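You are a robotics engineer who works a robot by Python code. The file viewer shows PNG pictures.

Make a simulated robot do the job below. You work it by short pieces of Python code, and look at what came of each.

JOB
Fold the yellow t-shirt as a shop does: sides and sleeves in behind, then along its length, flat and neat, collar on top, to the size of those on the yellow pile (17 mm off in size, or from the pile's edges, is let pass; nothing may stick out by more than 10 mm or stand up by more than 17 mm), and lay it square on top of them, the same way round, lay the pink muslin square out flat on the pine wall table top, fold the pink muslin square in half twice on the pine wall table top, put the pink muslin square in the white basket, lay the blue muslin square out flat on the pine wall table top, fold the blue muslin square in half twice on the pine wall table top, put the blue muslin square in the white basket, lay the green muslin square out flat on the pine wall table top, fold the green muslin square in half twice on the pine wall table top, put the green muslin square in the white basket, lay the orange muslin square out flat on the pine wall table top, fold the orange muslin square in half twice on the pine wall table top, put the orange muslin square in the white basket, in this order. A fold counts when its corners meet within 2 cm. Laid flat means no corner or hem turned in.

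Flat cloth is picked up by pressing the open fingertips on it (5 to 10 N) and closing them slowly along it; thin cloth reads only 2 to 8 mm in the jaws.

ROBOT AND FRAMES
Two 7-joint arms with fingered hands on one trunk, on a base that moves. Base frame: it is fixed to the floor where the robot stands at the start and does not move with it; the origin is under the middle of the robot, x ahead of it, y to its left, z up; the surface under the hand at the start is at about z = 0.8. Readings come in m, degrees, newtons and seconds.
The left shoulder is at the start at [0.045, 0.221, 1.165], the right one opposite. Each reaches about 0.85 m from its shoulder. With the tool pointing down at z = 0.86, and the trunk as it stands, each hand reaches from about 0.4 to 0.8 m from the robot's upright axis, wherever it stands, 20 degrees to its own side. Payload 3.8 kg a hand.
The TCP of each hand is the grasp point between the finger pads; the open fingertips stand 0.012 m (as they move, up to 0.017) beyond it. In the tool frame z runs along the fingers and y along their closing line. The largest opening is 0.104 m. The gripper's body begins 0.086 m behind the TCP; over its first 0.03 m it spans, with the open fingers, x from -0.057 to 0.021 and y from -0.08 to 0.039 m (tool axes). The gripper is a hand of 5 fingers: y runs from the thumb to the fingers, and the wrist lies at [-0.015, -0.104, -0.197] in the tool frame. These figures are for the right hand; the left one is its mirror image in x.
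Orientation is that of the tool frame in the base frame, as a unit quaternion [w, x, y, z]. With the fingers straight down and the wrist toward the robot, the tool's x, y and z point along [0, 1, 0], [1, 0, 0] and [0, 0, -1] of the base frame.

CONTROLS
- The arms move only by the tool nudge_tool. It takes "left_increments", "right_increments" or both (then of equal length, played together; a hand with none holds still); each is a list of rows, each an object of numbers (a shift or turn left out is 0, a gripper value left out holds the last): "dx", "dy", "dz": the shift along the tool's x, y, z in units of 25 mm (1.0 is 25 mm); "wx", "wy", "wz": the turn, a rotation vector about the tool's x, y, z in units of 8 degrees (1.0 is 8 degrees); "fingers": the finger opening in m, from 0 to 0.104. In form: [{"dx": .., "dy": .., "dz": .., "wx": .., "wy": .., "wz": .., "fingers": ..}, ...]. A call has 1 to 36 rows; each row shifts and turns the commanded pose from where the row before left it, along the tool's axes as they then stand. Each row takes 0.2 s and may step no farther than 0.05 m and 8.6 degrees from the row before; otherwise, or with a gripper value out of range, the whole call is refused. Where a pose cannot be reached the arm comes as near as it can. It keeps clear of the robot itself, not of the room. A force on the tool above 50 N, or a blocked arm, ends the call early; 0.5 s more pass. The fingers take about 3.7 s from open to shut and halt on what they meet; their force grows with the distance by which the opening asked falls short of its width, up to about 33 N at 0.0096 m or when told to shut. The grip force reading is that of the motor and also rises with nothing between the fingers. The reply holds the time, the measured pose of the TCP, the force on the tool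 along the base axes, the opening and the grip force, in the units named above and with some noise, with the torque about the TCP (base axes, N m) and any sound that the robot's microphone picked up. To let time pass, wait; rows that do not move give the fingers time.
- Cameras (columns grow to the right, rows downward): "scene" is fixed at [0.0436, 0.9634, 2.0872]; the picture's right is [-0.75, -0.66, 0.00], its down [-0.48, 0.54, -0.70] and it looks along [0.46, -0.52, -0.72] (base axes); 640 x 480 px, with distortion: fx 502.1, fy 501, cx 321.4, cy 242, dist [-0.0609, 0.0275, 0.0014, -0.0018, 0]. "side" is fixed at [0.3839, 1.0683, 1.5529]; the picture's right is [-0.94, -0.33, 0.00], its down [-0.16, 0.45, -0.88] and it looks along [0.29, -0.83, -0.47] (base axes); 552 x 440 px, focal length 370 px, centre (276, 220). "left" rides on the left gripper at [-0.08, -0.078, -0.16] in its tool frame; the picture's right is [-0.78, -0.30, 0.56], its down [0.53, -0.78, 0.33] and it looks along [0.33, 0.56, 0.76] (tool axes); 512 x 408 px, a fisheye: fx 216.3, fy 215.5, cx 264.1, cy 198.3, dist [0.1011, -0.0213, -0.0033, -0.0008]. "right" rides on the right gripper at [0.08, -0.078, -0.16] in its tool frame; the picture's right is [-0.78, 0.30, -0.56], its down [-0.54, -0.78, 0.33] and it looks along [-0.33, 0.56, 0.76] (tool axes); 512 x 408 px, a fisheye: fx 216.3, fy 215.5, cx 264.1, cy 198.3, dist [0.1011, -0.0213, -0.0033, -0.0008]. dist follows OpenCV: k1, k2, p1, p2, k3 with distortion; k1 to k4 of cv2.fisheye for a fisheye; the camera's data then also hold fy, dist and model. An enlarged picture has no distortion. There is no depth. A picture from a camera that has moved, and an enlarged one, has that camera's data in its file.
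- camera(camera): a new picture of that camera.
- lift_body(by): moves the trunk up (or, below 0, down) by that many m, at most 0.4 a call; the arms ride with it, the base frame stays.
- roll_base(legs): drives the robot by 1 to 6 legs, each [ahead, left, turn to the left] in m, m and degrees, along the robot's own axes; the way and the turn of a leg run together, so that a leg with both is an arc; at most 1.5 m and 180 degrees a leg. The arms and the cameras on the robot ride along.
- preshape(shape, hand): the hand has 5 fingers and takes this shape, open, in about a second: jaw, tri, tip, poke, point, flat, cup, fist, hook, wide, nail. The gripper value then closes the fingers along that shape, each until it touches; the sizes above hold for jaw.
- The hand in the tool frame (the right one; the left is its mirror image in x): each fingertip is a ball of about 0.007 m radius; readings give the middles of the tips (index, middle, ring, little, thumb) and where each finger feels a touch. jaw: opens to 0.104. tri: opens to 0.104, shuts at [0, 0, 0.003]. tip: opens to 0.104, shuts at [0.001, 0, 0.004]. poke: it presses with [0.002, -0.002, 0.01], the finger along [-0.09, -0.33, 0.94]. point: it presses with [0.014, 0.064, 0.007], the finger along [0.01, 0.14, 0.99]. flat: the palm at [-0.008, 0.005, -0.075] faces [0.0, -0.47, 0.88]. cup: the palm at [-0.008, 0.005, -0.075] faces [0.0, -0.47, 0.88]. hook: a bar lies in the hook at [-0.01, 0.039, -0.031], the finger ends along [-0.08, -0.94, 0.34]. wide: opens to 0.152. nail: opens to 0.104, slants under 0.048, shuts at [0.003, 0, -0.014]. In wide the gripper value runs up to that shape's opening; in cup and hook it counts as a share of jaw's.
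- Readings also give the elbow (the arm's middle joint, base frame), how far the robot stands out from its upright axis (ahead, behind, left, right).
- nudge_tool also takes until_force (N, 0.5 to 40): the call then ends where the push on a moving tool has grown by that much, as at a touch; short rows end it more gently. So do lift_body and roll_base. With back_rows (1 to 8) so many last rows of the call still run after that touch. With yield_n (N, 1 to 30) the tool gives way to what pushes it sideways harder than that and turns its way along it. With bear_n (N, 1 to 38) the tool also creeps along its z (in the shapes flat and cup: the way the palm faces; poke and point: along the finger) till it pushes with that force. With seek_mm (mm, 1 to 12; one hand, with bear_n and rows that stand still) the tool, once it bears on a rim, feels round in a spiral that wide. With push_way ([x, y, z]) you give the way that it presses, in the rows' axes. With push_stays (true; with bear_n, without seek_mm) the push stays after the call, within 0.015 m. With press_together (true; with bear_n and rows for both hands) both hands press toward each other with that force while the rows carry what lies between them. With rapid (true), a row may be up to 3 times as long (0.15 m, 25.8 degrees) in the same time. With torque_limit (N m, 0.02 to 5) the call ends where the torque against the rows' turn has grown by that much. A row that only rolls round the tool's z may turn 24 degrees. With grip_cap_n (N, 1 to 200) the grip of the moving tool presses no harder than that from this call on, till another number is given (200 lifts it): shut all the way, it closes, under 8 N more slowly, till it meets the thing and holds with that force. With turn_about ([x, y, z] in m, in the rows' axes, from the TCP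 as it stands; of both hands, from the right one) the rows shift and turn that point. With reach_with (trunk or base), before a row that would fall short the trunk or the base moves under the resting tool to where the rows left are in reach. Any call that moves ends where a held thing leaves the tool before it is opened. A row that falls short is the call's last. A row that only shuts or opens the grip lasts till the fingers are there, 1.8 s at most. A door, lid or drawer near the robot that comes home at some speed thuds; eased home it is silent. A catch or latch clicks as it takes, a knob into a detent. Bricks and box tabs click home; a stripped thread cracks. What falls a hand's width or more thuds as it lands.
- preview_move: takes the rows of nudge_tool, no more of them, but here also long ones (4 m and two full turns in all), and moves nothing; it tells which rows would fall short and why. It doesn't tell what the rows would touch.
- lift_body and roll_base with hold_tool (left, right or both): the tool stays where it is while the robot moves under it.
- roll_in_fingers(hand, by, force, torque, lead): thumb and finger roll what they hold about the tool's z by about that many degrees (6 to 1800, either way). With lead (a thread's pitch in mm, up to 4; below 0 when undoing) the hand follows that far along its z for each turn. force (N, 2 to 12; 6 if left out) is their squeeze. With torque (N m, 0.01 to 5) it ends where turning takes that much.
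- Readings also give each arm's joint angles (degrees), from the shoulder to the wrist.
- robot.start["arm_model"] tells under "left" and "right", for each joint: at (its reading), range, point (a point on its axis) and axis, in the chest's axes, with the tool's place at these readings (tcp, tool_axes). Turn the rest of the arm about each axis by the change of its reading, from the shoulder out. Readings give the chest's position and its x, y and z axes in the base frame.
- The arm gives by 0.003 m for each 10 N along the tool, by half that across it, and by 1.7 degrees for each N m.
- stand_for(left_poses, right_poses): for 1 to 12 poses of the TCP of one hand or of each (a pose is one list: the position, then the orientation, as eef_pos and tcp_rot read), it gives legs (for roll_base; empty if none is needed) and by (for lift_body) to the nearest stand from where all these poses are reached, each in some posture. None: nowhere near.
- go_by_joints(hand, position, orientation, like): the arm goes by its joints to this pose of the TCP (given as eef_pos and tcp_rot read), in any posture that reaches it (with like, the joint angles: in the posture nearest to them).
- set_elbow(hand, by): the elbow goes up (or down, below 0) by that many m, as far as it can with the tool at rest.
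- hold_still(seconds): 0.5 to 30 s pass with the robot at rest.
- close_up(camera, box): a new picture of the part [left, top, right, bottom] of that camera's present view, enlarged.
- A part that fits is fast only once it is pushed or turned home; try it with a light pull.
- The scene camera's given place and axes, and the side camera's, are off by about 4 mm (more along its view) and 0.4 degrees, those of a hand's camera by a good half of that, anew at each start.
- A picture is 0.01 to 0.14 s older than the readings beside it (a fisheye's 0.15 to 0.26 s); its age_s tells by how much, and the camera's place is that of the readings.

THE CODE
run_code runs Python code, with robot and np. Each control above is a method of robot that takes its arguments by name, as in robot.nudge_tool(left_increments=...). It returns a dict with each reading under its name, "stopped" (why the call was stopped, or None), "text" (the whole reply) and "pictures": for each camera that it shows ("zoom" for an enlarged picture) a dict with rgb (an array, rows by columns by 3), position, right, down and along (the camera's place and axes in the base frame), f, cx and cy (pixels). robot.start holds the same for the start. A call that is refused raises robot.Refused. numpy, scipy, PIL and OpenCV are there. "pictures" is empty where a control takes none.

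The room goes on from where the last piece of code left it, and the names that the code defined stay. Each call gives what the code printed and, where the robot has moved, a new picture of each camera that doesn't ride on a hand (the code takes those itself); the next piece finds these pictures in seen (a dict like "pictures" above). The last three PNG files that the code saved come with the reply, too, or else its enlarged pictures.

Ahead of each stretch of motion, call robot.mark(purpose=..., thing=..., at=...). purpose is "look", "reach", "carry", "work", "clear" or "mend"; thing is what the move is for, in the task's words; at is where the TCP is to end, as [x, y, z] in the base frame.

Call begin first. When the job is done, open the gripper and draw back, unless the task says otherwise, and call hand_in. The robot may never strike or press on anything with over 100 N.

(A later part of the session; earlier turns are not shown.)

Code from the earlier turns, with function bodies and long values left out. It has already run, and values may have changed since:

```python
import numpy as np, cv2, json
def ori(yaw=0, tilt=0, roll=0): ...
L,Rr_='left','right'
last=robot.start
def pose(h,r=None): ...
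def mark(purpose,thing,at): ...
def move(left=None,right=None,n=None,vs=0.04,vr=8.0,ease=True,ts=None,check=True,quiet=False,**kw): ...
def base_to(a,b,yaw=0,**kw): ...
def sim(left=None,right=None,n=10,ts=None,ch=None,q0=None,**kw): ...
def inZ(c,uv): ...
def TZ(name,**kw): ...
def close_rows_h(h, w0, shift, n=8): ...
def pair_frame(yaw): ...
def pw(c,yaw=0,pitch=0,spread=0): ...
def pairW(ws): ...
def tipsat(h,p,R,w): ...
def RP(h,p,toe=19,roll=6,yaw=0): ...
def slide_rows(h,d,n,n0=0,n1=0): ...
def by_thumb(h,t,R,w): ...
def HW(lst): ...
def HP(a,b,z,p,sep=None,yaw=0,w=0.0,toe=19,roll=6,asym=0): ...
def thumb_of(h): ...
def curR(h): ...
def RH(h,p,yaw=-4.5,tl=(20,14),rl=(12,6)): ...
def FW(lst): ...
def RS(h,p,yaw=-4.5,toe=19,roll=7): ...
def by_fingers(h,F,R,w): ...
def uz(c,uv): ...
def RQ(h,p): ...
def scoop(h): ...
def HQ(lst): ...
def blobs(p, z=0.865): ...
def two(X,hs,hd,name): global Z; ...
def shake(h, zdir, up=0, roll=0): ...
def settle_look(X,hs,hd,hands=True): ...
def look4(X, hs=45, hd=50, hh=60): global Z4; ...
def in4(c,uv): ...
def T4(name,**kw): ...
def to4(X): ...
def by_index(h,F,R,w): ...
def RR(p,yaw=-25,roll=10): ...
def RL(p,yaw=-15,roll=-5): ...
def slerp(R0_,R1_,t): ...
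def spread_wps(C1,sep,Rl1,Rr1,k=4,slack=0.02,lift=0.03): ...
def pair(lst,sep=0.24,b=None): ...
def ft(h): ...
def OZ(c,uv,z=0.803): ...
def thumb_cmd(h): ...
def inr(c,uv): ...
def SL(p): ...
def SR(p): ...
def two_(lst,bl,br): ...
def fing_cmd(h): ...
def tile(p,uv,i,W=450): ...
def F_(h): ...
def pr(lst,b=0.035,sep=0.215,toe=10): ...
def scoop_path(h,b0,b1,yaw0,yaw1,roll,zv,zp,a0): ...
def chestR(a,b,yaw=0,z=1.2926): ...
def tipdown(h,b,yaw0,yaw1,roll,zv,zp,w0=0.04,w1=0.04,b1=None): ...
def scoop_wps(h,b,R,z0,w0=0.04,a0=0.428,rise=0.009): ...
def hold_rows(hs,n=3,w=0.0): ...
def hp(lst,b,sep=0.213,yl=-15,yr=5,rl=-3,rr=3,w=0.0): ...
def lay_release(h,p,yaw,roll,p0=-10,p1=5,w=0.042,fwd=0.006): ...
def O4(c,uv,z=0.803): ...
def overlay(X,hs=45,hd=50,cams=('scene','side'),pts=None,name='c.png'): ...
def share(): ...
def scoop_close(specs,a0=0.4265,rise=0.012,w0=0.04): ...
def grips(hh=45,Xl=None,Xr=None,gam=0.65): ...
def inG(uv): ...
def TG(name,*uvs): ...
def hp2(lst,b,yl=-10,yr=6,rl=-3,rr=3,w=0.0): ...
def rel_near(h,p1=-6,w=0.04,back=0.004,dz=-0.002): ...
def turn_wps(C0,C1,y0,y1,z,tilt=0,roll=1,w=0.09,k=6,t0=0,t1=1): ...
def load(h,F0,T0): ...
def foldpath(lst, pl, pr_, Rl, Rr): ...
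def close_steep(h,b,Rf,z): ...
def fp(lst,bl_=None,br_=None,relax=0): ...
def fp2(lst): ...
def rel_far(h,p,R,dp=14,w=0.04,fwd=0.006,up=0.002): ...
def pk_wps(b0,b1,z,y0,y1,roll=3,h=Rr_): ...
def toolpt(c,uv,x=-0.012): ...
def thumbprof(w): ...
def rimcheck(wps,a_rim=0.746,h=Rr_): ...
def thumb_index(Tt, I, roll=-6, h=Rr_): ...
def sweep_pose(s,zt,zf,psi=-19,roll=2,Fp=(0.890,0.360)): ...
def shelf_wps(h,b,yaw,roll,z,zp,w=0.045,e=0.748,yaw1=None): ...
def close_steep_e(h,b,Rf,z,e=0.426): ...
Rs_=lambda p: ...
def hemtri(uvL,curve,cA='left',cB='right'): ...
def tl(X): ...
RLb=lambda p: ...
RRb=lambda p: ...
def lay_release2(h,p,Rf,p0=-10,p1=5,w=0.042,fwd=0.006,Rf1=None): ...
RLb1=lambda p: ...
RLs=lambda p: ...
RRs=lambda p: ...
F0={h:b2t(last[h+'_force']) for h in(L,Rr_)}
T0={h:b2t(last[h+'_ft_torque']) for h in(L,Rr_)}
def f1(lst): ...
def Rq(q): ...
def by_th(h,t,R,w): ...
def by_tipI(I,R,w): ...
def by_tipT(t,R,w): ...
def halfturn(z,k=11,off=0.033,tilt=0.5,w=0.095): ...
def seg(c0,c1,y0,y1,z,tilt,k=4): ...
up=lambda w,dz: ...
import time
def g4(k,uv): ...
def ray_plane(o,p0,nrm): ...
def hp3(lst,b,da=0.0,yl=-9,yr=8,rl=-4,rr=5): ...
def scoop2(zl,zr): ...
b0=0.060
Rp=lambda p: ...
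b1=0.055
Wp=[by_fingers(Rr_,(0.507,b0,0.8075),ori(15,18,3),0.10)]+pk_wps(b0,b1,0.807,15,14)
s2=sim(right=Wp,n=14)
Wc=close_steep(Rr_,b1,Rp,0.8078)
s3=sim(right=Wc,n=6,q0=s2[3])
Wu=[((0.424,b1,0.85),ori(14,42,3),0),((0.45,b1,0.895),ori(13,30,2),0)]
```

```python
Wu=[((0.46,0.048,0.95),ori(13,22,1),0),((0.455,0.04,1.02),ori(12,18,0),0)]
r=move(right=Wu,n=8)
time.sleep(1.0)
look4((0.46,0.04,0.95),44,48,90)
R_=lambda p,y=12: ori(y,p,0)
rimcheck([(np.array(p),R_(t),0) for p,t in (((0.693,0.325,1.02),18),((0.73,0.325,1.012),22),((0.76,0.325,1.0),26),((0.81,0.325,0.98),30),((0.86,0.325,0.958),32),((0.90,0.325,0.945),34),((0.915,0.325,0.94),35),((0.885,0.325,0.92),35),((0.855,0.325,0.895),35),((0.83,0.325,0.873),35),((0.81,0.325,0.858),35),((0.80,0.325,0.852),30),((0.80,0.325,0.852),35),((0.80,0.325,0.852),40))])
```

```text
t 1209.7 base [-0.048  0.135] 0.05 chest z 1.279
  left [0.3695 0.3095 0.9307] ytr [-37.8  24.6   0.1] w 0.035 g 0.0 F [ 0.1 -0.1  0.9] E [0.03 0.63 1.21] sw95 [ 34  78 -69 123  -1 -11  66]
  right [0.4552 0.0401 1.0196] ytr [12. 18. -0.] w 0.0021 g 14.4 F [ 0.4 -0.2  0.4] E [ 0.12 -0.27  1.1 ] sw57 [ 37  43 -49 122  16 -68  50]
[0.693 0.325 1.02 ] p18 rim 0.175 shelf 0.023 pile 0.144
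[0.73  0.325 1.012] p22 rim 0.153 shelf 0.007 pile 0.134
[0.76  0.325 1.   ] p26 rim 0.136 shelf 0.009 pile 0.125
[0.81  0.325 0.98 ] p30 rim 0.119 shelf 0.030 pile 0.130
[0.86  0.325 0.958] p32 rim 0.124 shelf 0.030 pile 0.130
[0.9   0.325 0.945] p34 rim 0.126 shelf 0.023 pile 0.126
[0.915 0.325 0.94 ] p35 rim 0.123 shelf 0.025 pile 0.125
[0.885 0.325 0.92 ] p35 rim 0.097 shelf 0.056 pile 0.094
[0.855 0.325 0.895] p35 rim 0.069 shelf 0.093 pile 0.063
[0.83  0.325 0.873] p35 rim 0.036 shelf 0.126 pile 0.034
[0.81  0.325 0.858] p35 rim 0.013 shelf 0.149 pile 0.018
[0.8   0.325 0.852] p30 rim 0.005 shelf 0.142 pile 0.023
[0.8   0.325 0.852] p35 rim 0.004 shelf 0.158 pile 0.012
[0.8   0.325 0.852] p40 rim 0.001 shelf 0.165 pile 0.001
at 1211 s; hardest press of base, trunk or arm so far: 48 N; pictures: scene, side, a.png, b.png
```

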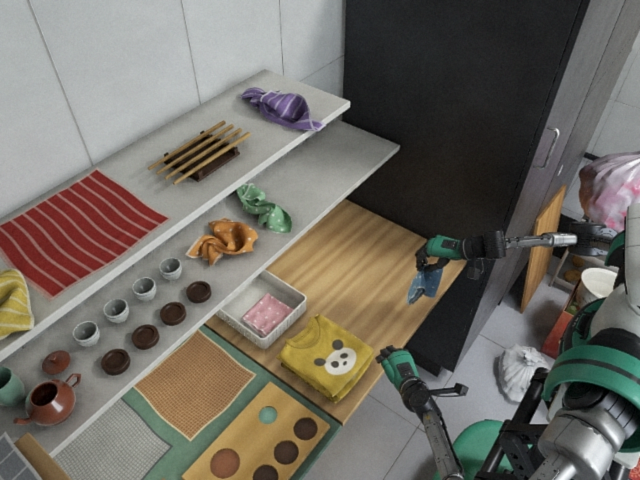

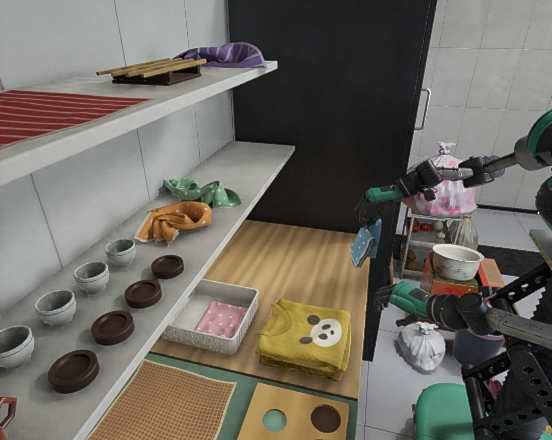

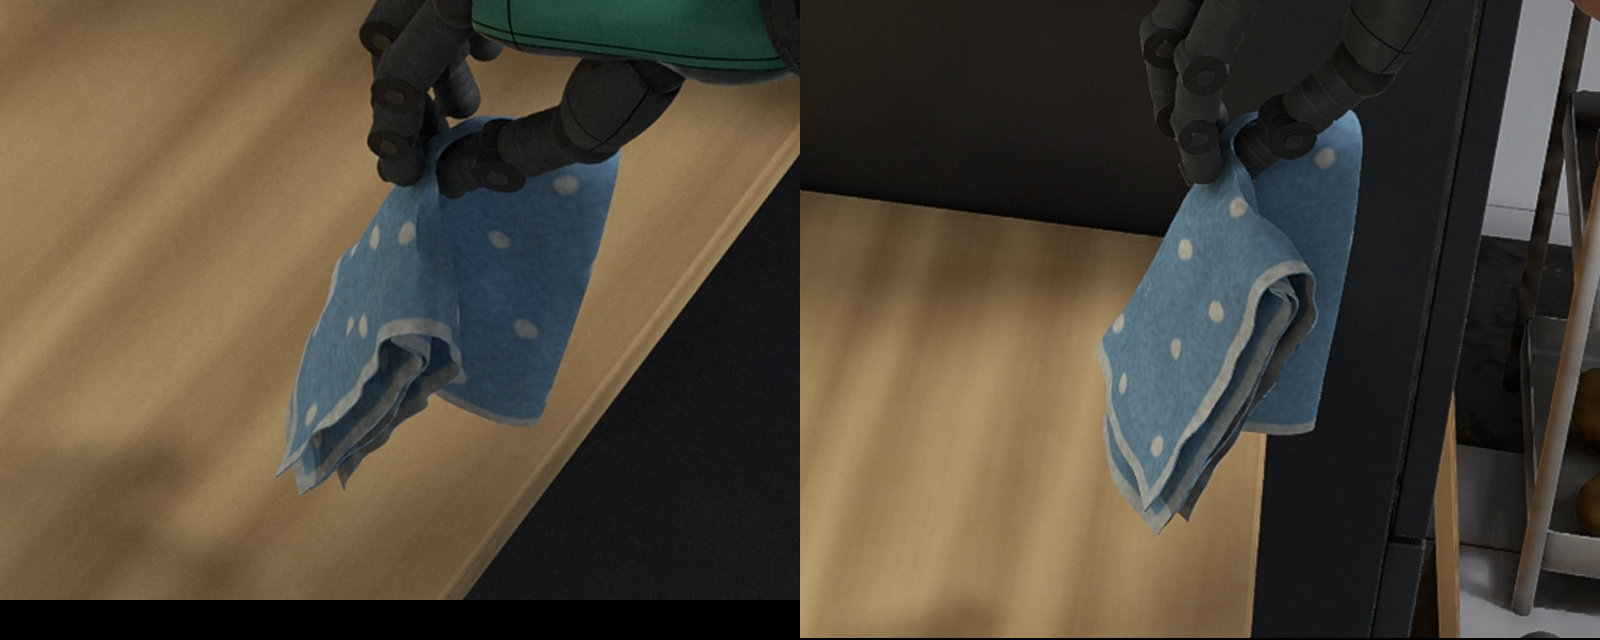

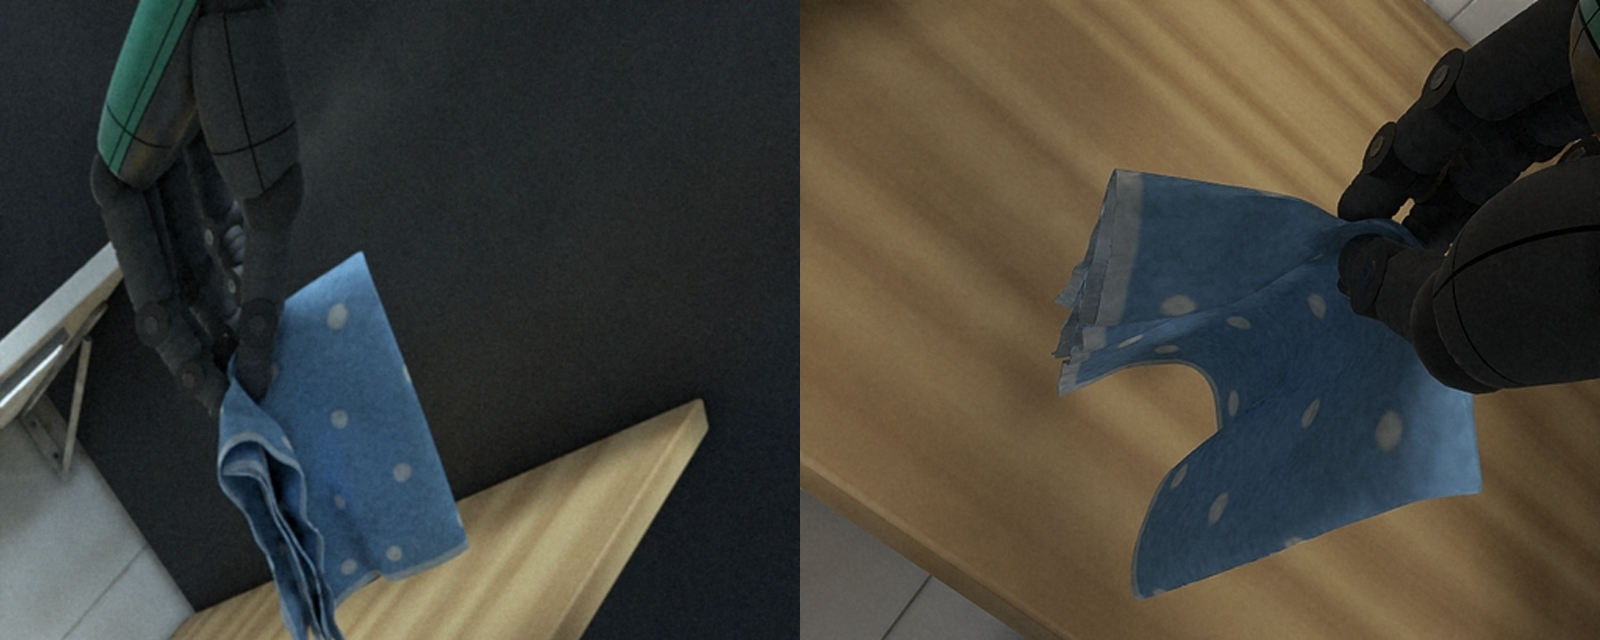

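```python
p0=pose(Rr_)[0]
for nm,kw in (('farL',dict(scene=(301,494),side=(1160,533))),('farL4',dict(scene=(276,476),side=(1146,512))),('farL1',dict(scene=(345,489),side=(1189,520),right=(1060,396))),('farR',dict(scene=(541,425),side=(1314,432),right=(1135,599),left=(468,548))),('foldR',dict(side=(1357,113),right=(1481,491),left=(362,251))),('foldL',dict(side=(1305,265),scene=(435,322),right=(1117,169))),('ridge',dict(side=(1098,347),scene=(337,268)))):
    X=T4(nm,**kw); print('   rel',(X-p0).round(3))
```

```text
farL [0.4651 0.0782 0.8811] [array([0.5, 0.8]), array([-0.3, -0.4])]
   rel [ 0.01   0.038 -0.138]
farL4 [0.471  0.0879 0.8962] [array([0.6, 1. ]), array([-0.4, -0.5])]
   rel [ 0.016  0.048 -0.123]
farL1 [0.4545 0.0677 0.881 ] [array([0.3, 1.4]), array([1.2, 0.7]), array([ 2.2, -1.2])]
   rel [-0.001  0.028 -0.139]
farR [0.4126 0.015  0.8939] [array([-0.7,  2.4]), array([ 1.4, -0.8]), array([2.1, 1.3]), array([-1.3,  1. ])]
   rel [-0.043 -0.025 -0.126]
foldR [ 0.4151 -0.0007  1.0221] [array([-1. , -0.4]), array([-1.7,  4.3]), array([-1.4, -0.2])]
   rel [-0.04  -0.041  0.002]
foldL [0.428  0.0981 1.0151] [array([ 1.9, -3.9]), array([-4.8,  6.5]), array([3.9, 2.5])]
   rel [-0.027  0.058 -0.005]
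ridge [0.4955 0.0126 0.9153] [array([1.6, 1.4]), array([-1.2, -2.1])]
   rel [ 0.04  -0.027 -0.104]
at 1211 s; hardest press of base, trunk or arm so far: 48 N; pictures: none, as the robot has not moved
```

```python
def bk(lst,w=0.0,roll=0): return [(np.array([a,b,z]),ori(y,p,roll),w) for a,b,z,p,y in lst]
lstA=[(0.735,0.325,1.004,25,24),(0.768,0.323,0.99,29,34),(0.782,0.322,0.968,29,38)]
lstB=[(0.805,0.322,0.945,28,38),(0.835,0.322,0.922,26,33),(0.862,0.322,0.895,22,26),(0.882,0.322,0.87,18,19),(0.89,0.322,0.852,15,14)]
rimcheck(bk(lstA+lstB))
for ba,bb in ((0.19,0.42),(0.205,0.42)):
    ch=chestR(ba,bb,0,1.279)
    s=sim(right=bk(lstA+lstB),n=24,ch=ch); print({k:v for k,v in s[2].items() if v[0]<0.07})
pf,Rf_,_=bk(lstB)[-1]
Wrel=rel_far(Rr_,pf,Rf_,dp=18,w=0.036,fwd=0.0,up=0.004)
for w in Wrel: print(tipsat(Rr_,*w).tolist())
```

```text
[0.735 0.325 1.004] p25 rim 0.143 shelf 0.012 pile 0.125
[0.768 0.323 0.99 ] p29 rim 0.124 shelf 0.020 pile 0.119
[0.782 0.322 0.968] p29 rim 0.103 shelf 0.034 pile 0.107
[0.805 0.322 0.945] p28 rim 0.087 shelf 0.035 pile 0.107
[0.835 0.322 0.922] p26 rim 0.086 shelf 0.031 pile 0.106
[0.862 0.322 0.895] p22 rim 0.089 shelf 0.030 pile 0.100
[0.882 0.322 0.87 ] p18 rim 0.086 shelf 0.038 pile 0.098
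[0.89  0.322 0.852] p15 rim 0.078 shelf 0.047 pile 0.095
err {'right': 0.0001} arm-arm (0.226, 'palm', 'cam', 0) {('right', 'shelf'): (-0.006, 'palm', 6), ('right', 'basket'): (0.021, 'knuck', 23)}
   right [ 56.  12. -62.  40.  33. -24.  25.] sw59 E [0.45 0.16 1.12]
{('right', 'shelf'): (-0.006, 'palm', 6), ('right', 'basket'): (0.021, 'knuck', 23), ('right', 'wall'): (0.069, 'knuck', 23)}
err {'right': 0.0001} arm-arm (0.224, 'knuck', 'cam', 23) {('right', 'shelf'): (-0.006, 'palm', 6), ('right', 'basket'): (0.021, 'knuck', 23)}
   right [ 52.  15. -60.  48.  27. -28.  29.] sw57 E [0.46 0.15 1.11]
{('right', 'shelf'): (-0.006, 'palm', 6), ('right', 'basket'): (0.021, 'knuck', 23), ('right', 'wall'): (0.069, 'knuck', 23)}
[[0.908, 0.333, 0.856], [0.913, 0.316, 0.857], [0.916, 0.3, 0.861], [0.913, 0.284, 0.875], [0.883, 0.32, 0.848]]
[[0.921, 0.337, 0.868], [0.925, 0.32, 0.869], [0.927, 0.304, 0.874], [0.923, 0.288, 0.887], [0.883, 0.32, 0.848]]
[[0.924, 0.338, 0.877], [0.928, 0.322, 0.878], [0.931, 0.305, 0.884], [0.925, 0.289, 0.897], [0.883, 0.32, 0.852]]
at 1211 s; hardest press of base, trunk or arm so far: 48 N; pictures: none, as the robot has not moved
```

```python
mark('carry','blue muslin square',(0.89,0.322,0.852))
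r=base_to(0.195,0.42)
time.sleep(1.0)
p0=pose(Rr_)[0]
look4((p0[0]+0.03,p0[1],0.93),55,60,100)
```

```text
t 1214.0 base [0.204 0.418] -0.25 chest z 1.279
  left [0.6224 0.5872 0.9317] ytr [-38.   24.6   0.3] w 0.035 g 0.0 F [ 0.1 -0.2  1. ] E [0.28 0.92 1.21] sw95 [ 34  78 -69 123  -1 -11  66]
  right [0.7067 0.3177 1.0202] ytr [11.9 18.2 -0. ] w 0.0021 g 14.3 F [ 0.  -0.7  0.7] E [0.37 0.01 1.1 ] sw57 [ 37  43 -49 122  16 -68  50]
at 1216 s; hardest press of base, trunk or arm so far: 48 N; pictures: scene, side, a.png, b.png
```

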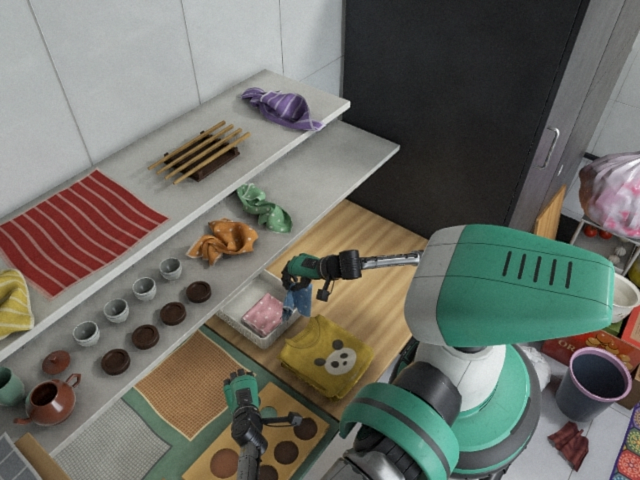

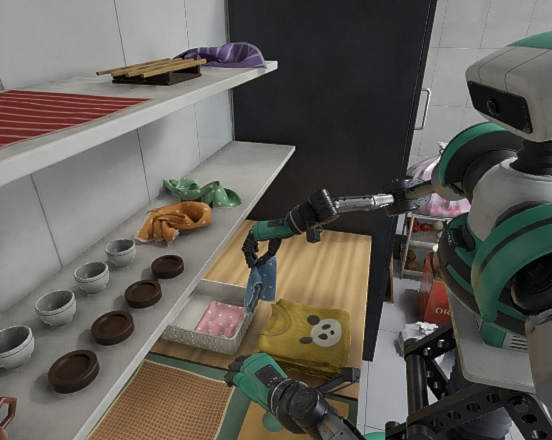

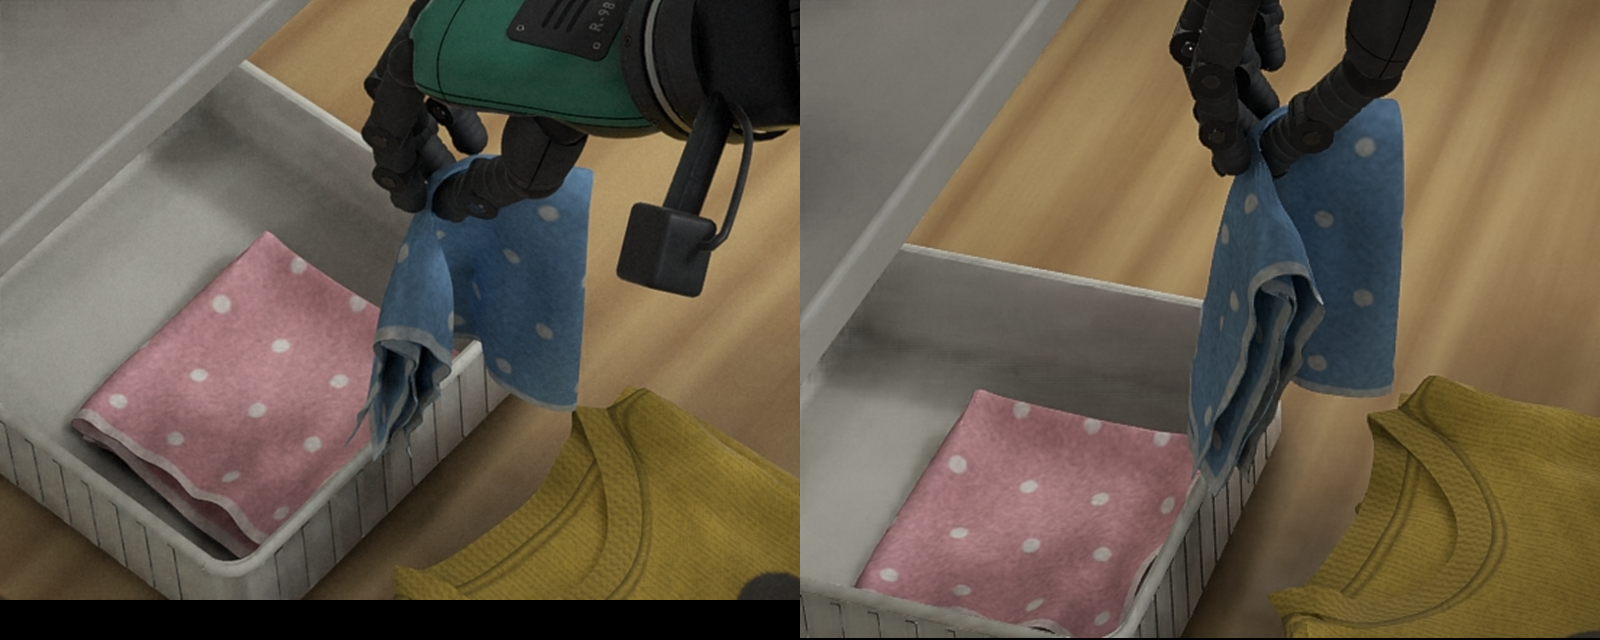

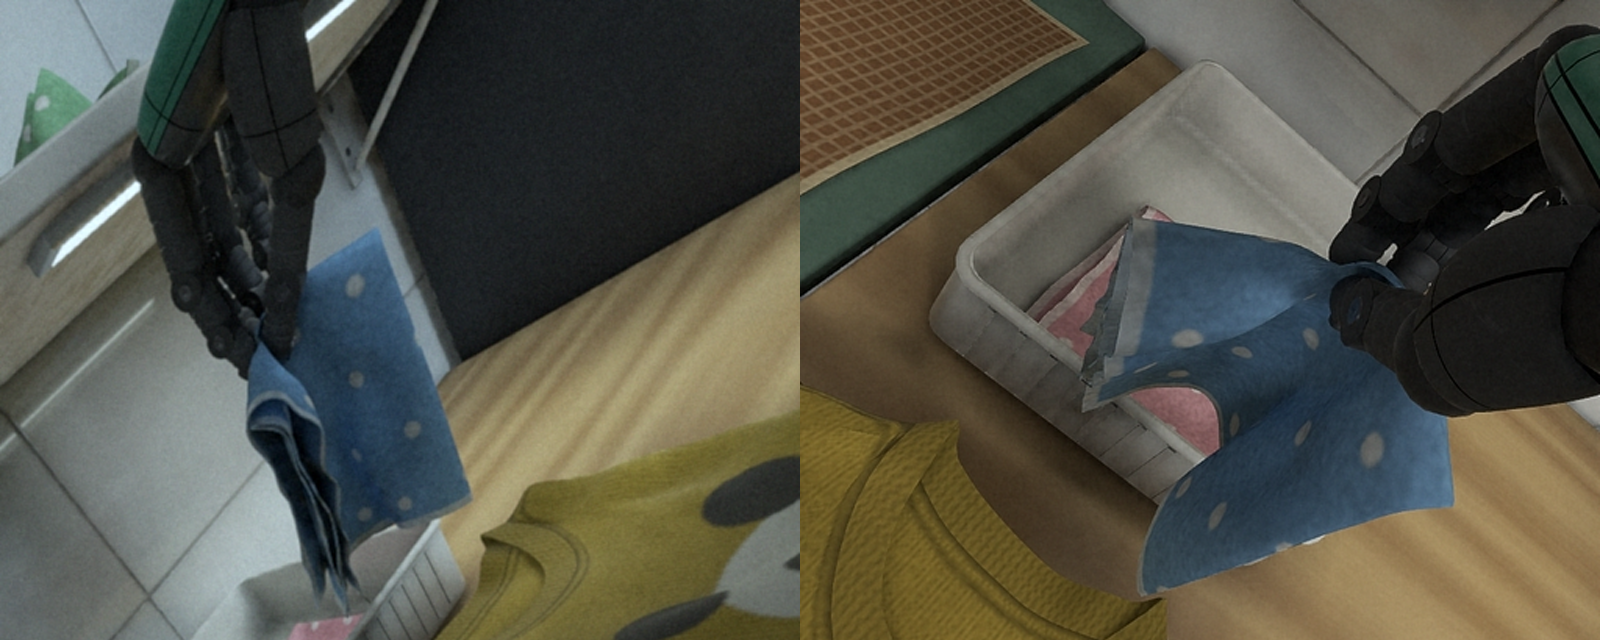

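```python
lstA=[(0.733,0.321,1.003,26,24),(0.763,0.322,0.988,30,34),(0.782,0.322,0.966,29,38),(0.805,0.322,0.945,28,38),(0.835,0.322,0.922,26,34)]
rimcheck(bk(lstA))
r=move(right=bk(lstA),n=17)
time.sleep(0.5)
look4((0.81,0.32,0.86),50,55,100)
```

```text
[0.733 0.321 1.003] p26 rim 0.142 shelf 0.015 pile 0.123
[0.763 0.322 0.988] p30 rim 0.122 shelf 0.023 pile 0.114
[0.782 0.322 0.966] p29 rim 0.101 shelf 0.036 pile 0.106
[0.805 0.322 0.945] p28 rim 0.087 shelf 0.035 pile 0.107
[0.835 0.322 0.922] p26 rim 0.087 shelf 0.030 pile 0.106
t 1219.4 base [0.204 0.418] -0.25 chest z 1.279
  left [0.624  0.5885 0.9307] ytr [-38.   24.6   0.1] w 0.035 g 0.2 F [-0.1  0.   0.7] E [0.28 0.92 1.21] sw95 [ 34  78 -69 123  -1 -11  66]
  right [0.836  0.3239 0.9215] ytr [34.1 25.9  0.2] w 0.0021 g 14.0 F [ 0.2 -0.5  0.5] E [0.43 0.04 1.14] sw76 [ 55  38 -73  77  52 -15  13]
at 1220 s; hardest press of base, trunk or arm so far: 48 N; pictures: scene, side, a.png, b.png
```

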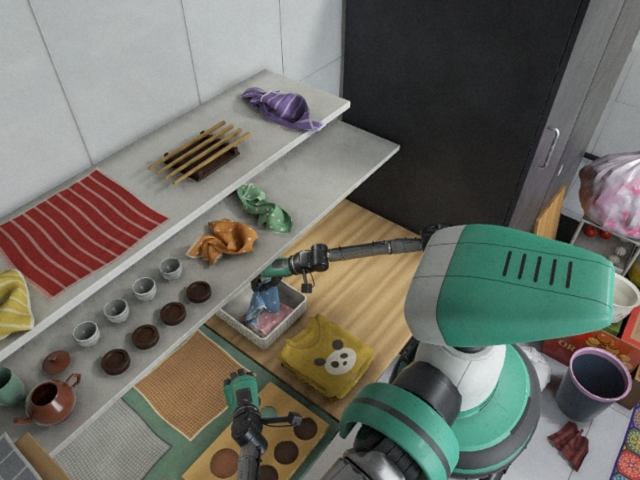

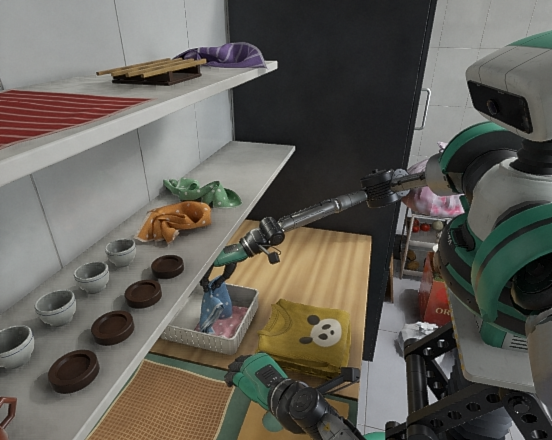

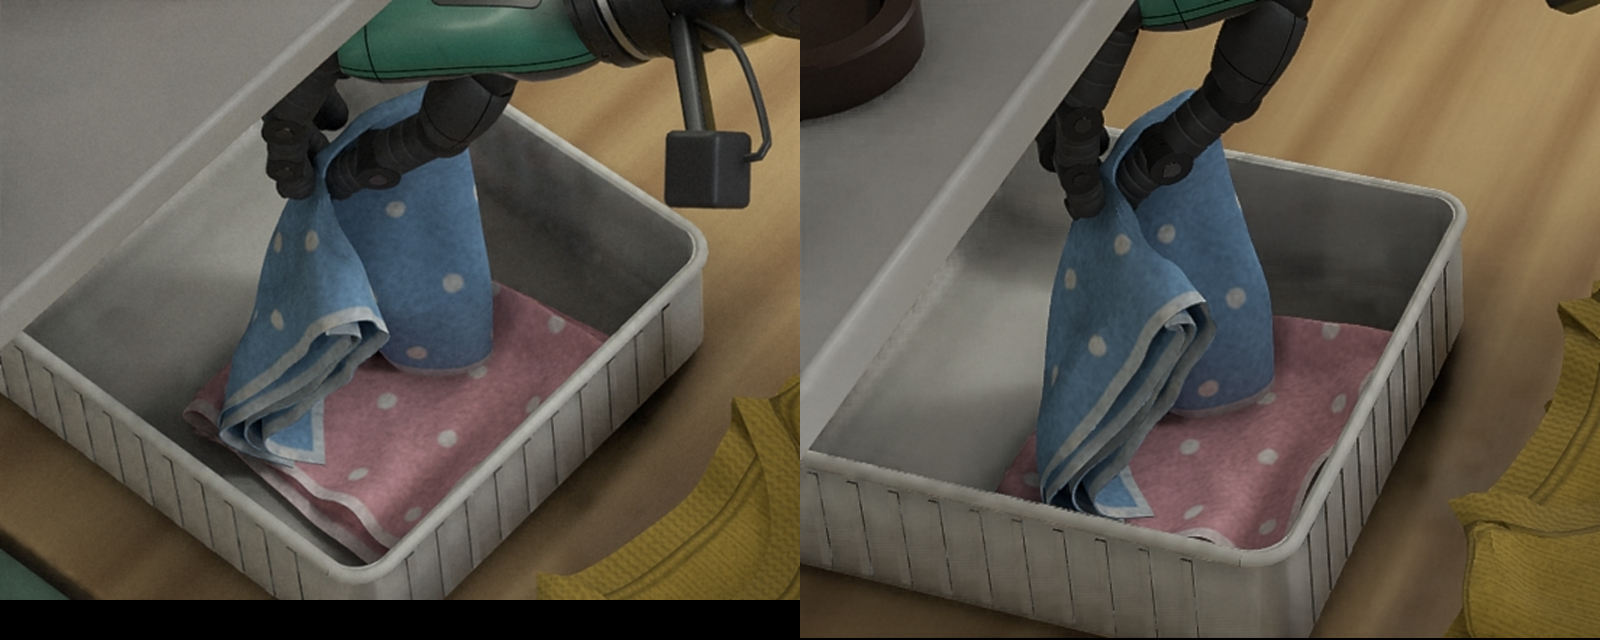

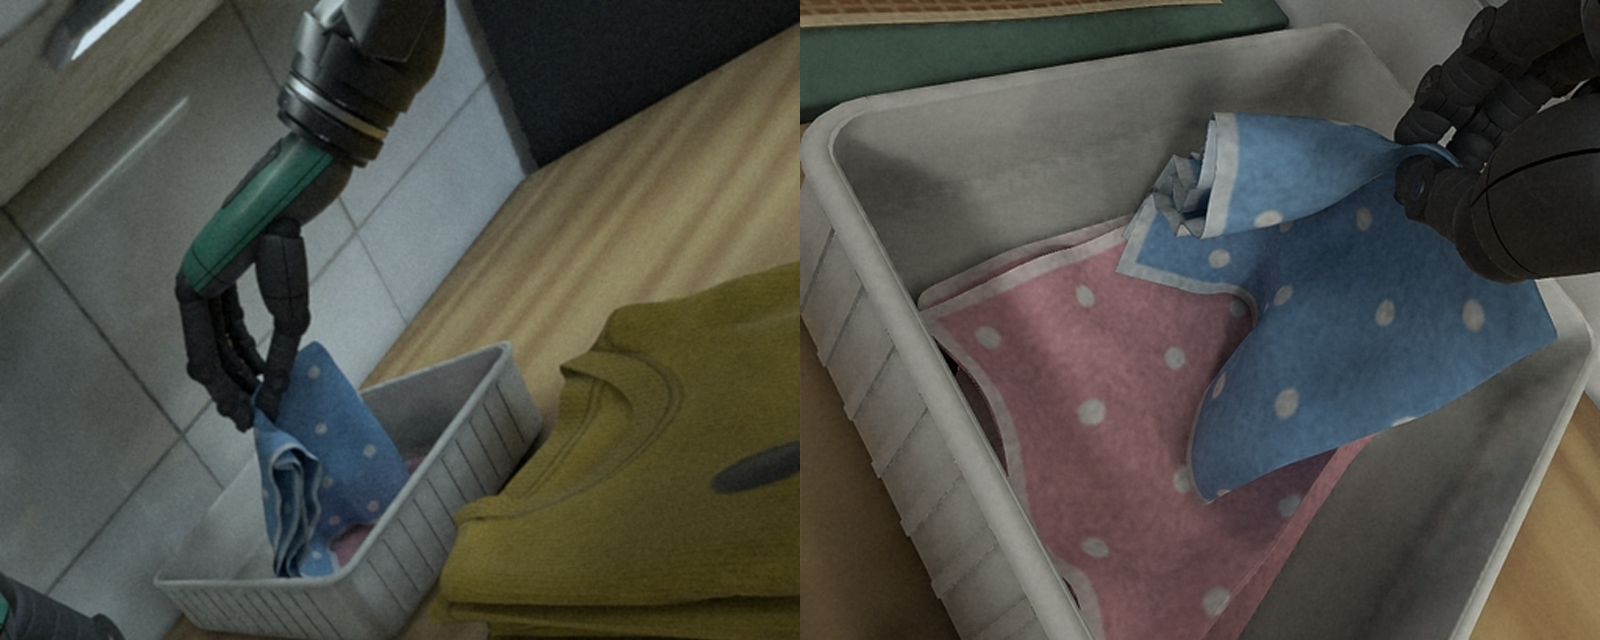

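```python
lstB=[(0.865,0.322,0.903,22,24),(0.888,0.322,0.882,18,15),(0.897,0.322,0.868,16,10)]
rimcheck(bk(lstB)); print(tipsat(Rr_,*bk(lstB)[-1]))
r=move(right=bk(lstB),n=10)
time.sleep(0.5)
look4((0.84,0.32,0.84),50,55,100)
```

```text
[0.865 0.322 0.903] p22 rim 0.096 shelf 0.023 pile 0.107
[0.888 0.322 0.882] p18 rim 0.099 shelf 0.026 pile 0.110
[0.897 0.322 0.868] p16 rim 0.093 shelf 0.034 pile 0.108
[[0.904 0.329 0.866]
 [0.907 0.313 0.866]
 [0.909 0.296 0.87 ]
 [0.907 0.28  0.884]
 [0.89  0.321 0.864]]
t 1222.1 base [0.204 0.418] -0.25 chest z 1.279
  left [0.6239 0.5886 0.9307] ytr [-38.   24.6   0.1] w 0.035 g 0.0 F [-0.1 -0.1  0.8] E [0.28 0.92 1.21] sw95 [ 34  78 -69 123  -1 -11  66]
  right [0.8968 0.3215 0.8681] ytr [ 9.7 16.  -0.2] w 0.0021 g 13.7 F [ 0.1 -0.6  0.6] E [0.46 0.15 1.11] sw54 [ 52  14 -58  51  19 -32  37]
at 1222 s; hardest press of base, trunk or arm so far: 48 N; pictures: scene, side, a.png, b.png
```

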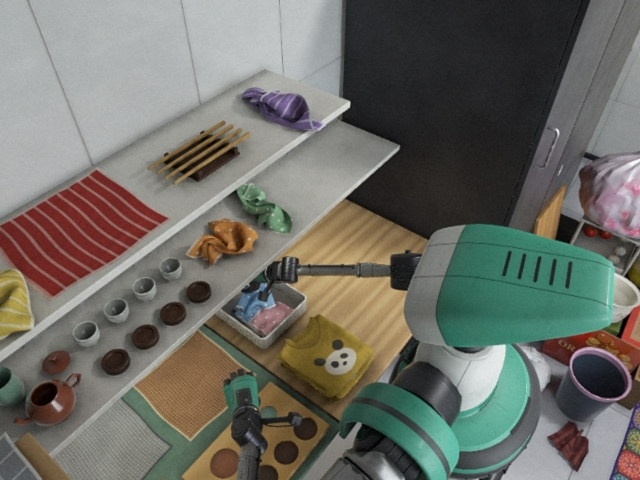

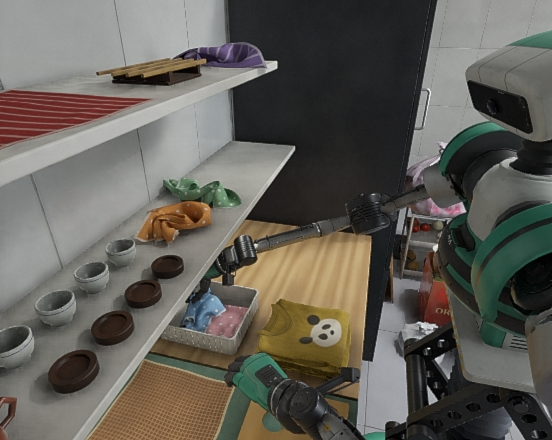

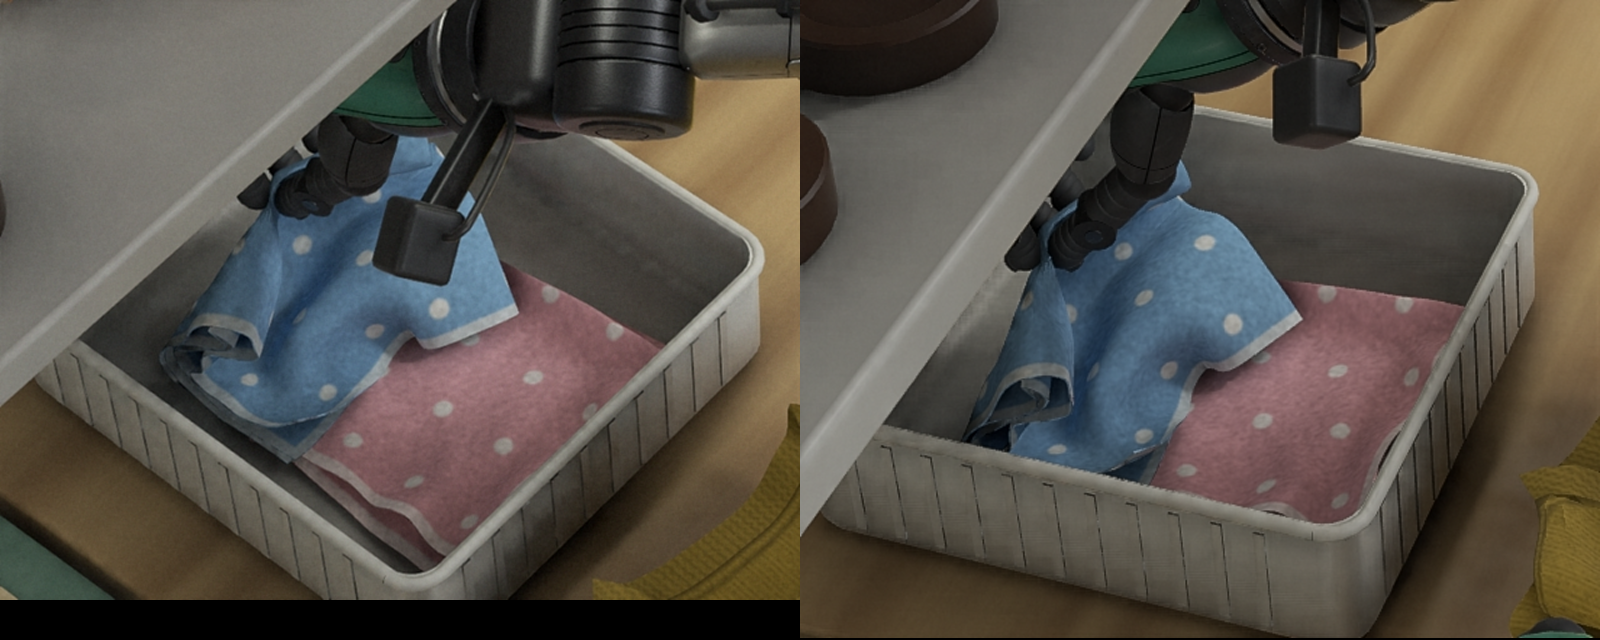

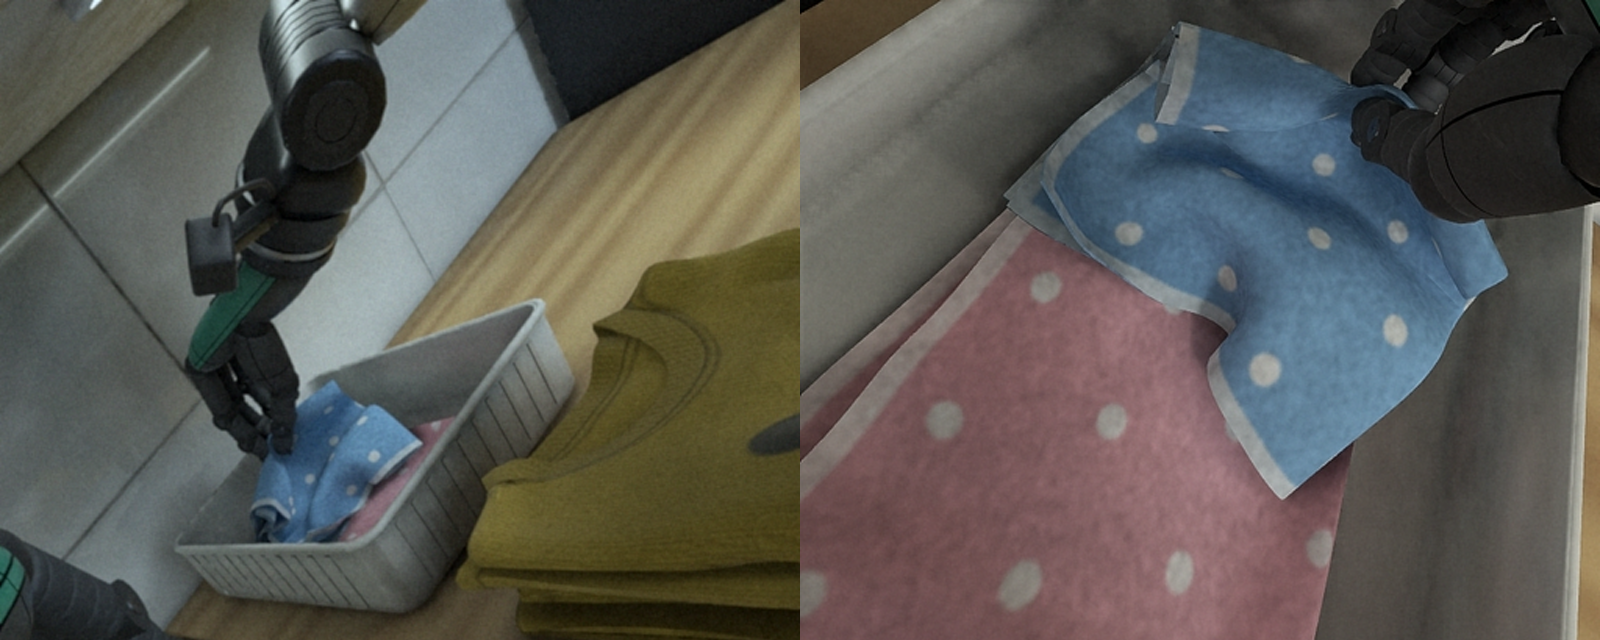

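```python
for nm,kw in (('cornerL',dict(scene=(293,462),right=(1005,200))),('cornerR',dict(scene=(518,315),side=(1302,319),right=(1284,498),left=(423,444))),('foldL in',dict(scene=(258,335),side=(1070,372),right=(1153,123))),('foldL out',dict(scene=(192,322),right=(1181,20))),('foldR',dict(side=(1183,160),right=(1490,225),left=(333,379))),('dot',dict(scene=(440,307),side=(1233,323),right=(1265,369))),('dot2',dict(scene=(328,392),side=(1143,436),right=(1129,233))),('dot3',dict(scene=(249,379),side=(1057,451),right=(1147,132))),('dot4',dict(scene=(301,244),side=(1069,315),right=(1323,163))),('dot5',dict(scene=(374,331),side=(1168,370),right=(1227,277)))):
    X=T4(nm,**kw)
print('pink'); T4('p',scene=(443,408),side=(1263,421),right=(944,420)); T4('p',scene=(533,377),side=(1338,371))
```

```text
cornerL [0.8384 0.3888 0.8138] [array([1.6, 1. ]), array([ 1. , -1.9])]
cornerR [0.8156 0.2824 0.8142] [array([ 3.3, -0.1]), array([1.4, 1.4]), array([ 1.1, -2.2]), array([-1.3,  0.4])]
foldL in [0.8649 0.3726 0.8529] [array([4. , 4.5]), array([7.1, 5.3]), array([ 13., -14.])]
foldL out [0.8894 0.3847 0.8544] [array([1.7, 4.1]), array([ 4. , -2.3])]
foldR [0.8667 0.2789 0.8803] [array([-5.5,  2.1]), array([ 4.6, 24.1]), array([-6. ,  1.7])]
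dot [0.832  0.3101 0.8336] [array([0.7, 1.9]), array([ 1.2, -0.3]), array([ 1.7, -2.9])]
dot2 [0.85   0.3572 0.8142] [array([1. , 1.6]), array([1.5, 0.2]), array([ 2.1, -2.9])]
dot3 [0.8797 0.3707 0.8121] [array([1. , 2.2]), array([ 0.6, -0.2]), array([ 1.9, -1.6])]
dot4 [0.8993 0.3176 0.8284] [array([1.2, 2. ]), array([-0.3, -0. ]), array([ 1.3, -0.9])]
dot5 [0.8532 0.3266 0.8189] [array([1. , 1.2]), array([1.3, 0.3]), array([ 1.5, -2.6])]
pink
p [0.7905 0.3644 0.8505] [array([-15.9,  16.3]), array([10.5, -9.7]), array([21. , -0.1])]
p [0.7947 0.3002 0.8091] [array([0.4, 0.6]), array([-0.1, -0.3])]
at 1222 s; hardest press of base, trunk or arm so far: 48 N; pictures: none, as the robot has not moved
```

```python
lstC=[(0.902,0.322,0.895,24,18),(0.908,0.322,0.925,31,28),(0.915,0.322,0.95,37,36)]
rimcheck(bk(lstC)); s=sim(right=bk(lstC),n=10); print({k:v for k,v in s[2].items() if v[0]<0.05})
mark('mend','blue muslin square',(0.915,0.322,0.95))
r=move(right=bk(lstC),n=10)
time.sleep(1.0)
look4((0.88,0.32,0.86),50,55,100)
```

```text
[0.902 0.322 0.895] p24 rim 0.102 shelf 0.030 pile 0.112
[0.908 0.322 0.925] p31 rim 0.118 shelf 0.022 pile 0.125
[0.915 0.322 0.95 ] p37 rim 0.133 shelf 0.018 pile 0.139
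err {'right': 0.0001} arm-arm (0.217, 'knuck', 'cam', 0) {('right', 'shelf'): (0.019, 'fore', 9)}
   right [  78.   25. -112.   51.   60.   17.   34.] sw110 E [0.49 0.09 1.2 ]
{('right', 'shelf'): (0.019, 'fore', 9), ('right', 'basket'): (0.045, 'knuck', 0)}
t 1224.9 base [0.204 0.418] -0.25 chest z 1.279
  left [0.6239 0.5885 0.9307] ytr [-38.   24.6   0.1] w 0.035 g 0.1 F [-0.  -0.1  0.7] E [0.28 0.92 1.21] sw95 [ 34  78 -69 123  -1 -11  66]
  right [0.9147 0.3212 0.9507] ytr [36.2 36.8  0.1] w 0.0021 g 14.0 F [ 0.4 -0.6  0.2] E [0.49 0.09 1.2 ] sw111 [  79   25 -114   51   62   17   34]
at 1229 s; hardest press of base, trunk or arm so far: 48 N; pictures: scene, side, a.png, b.png
```

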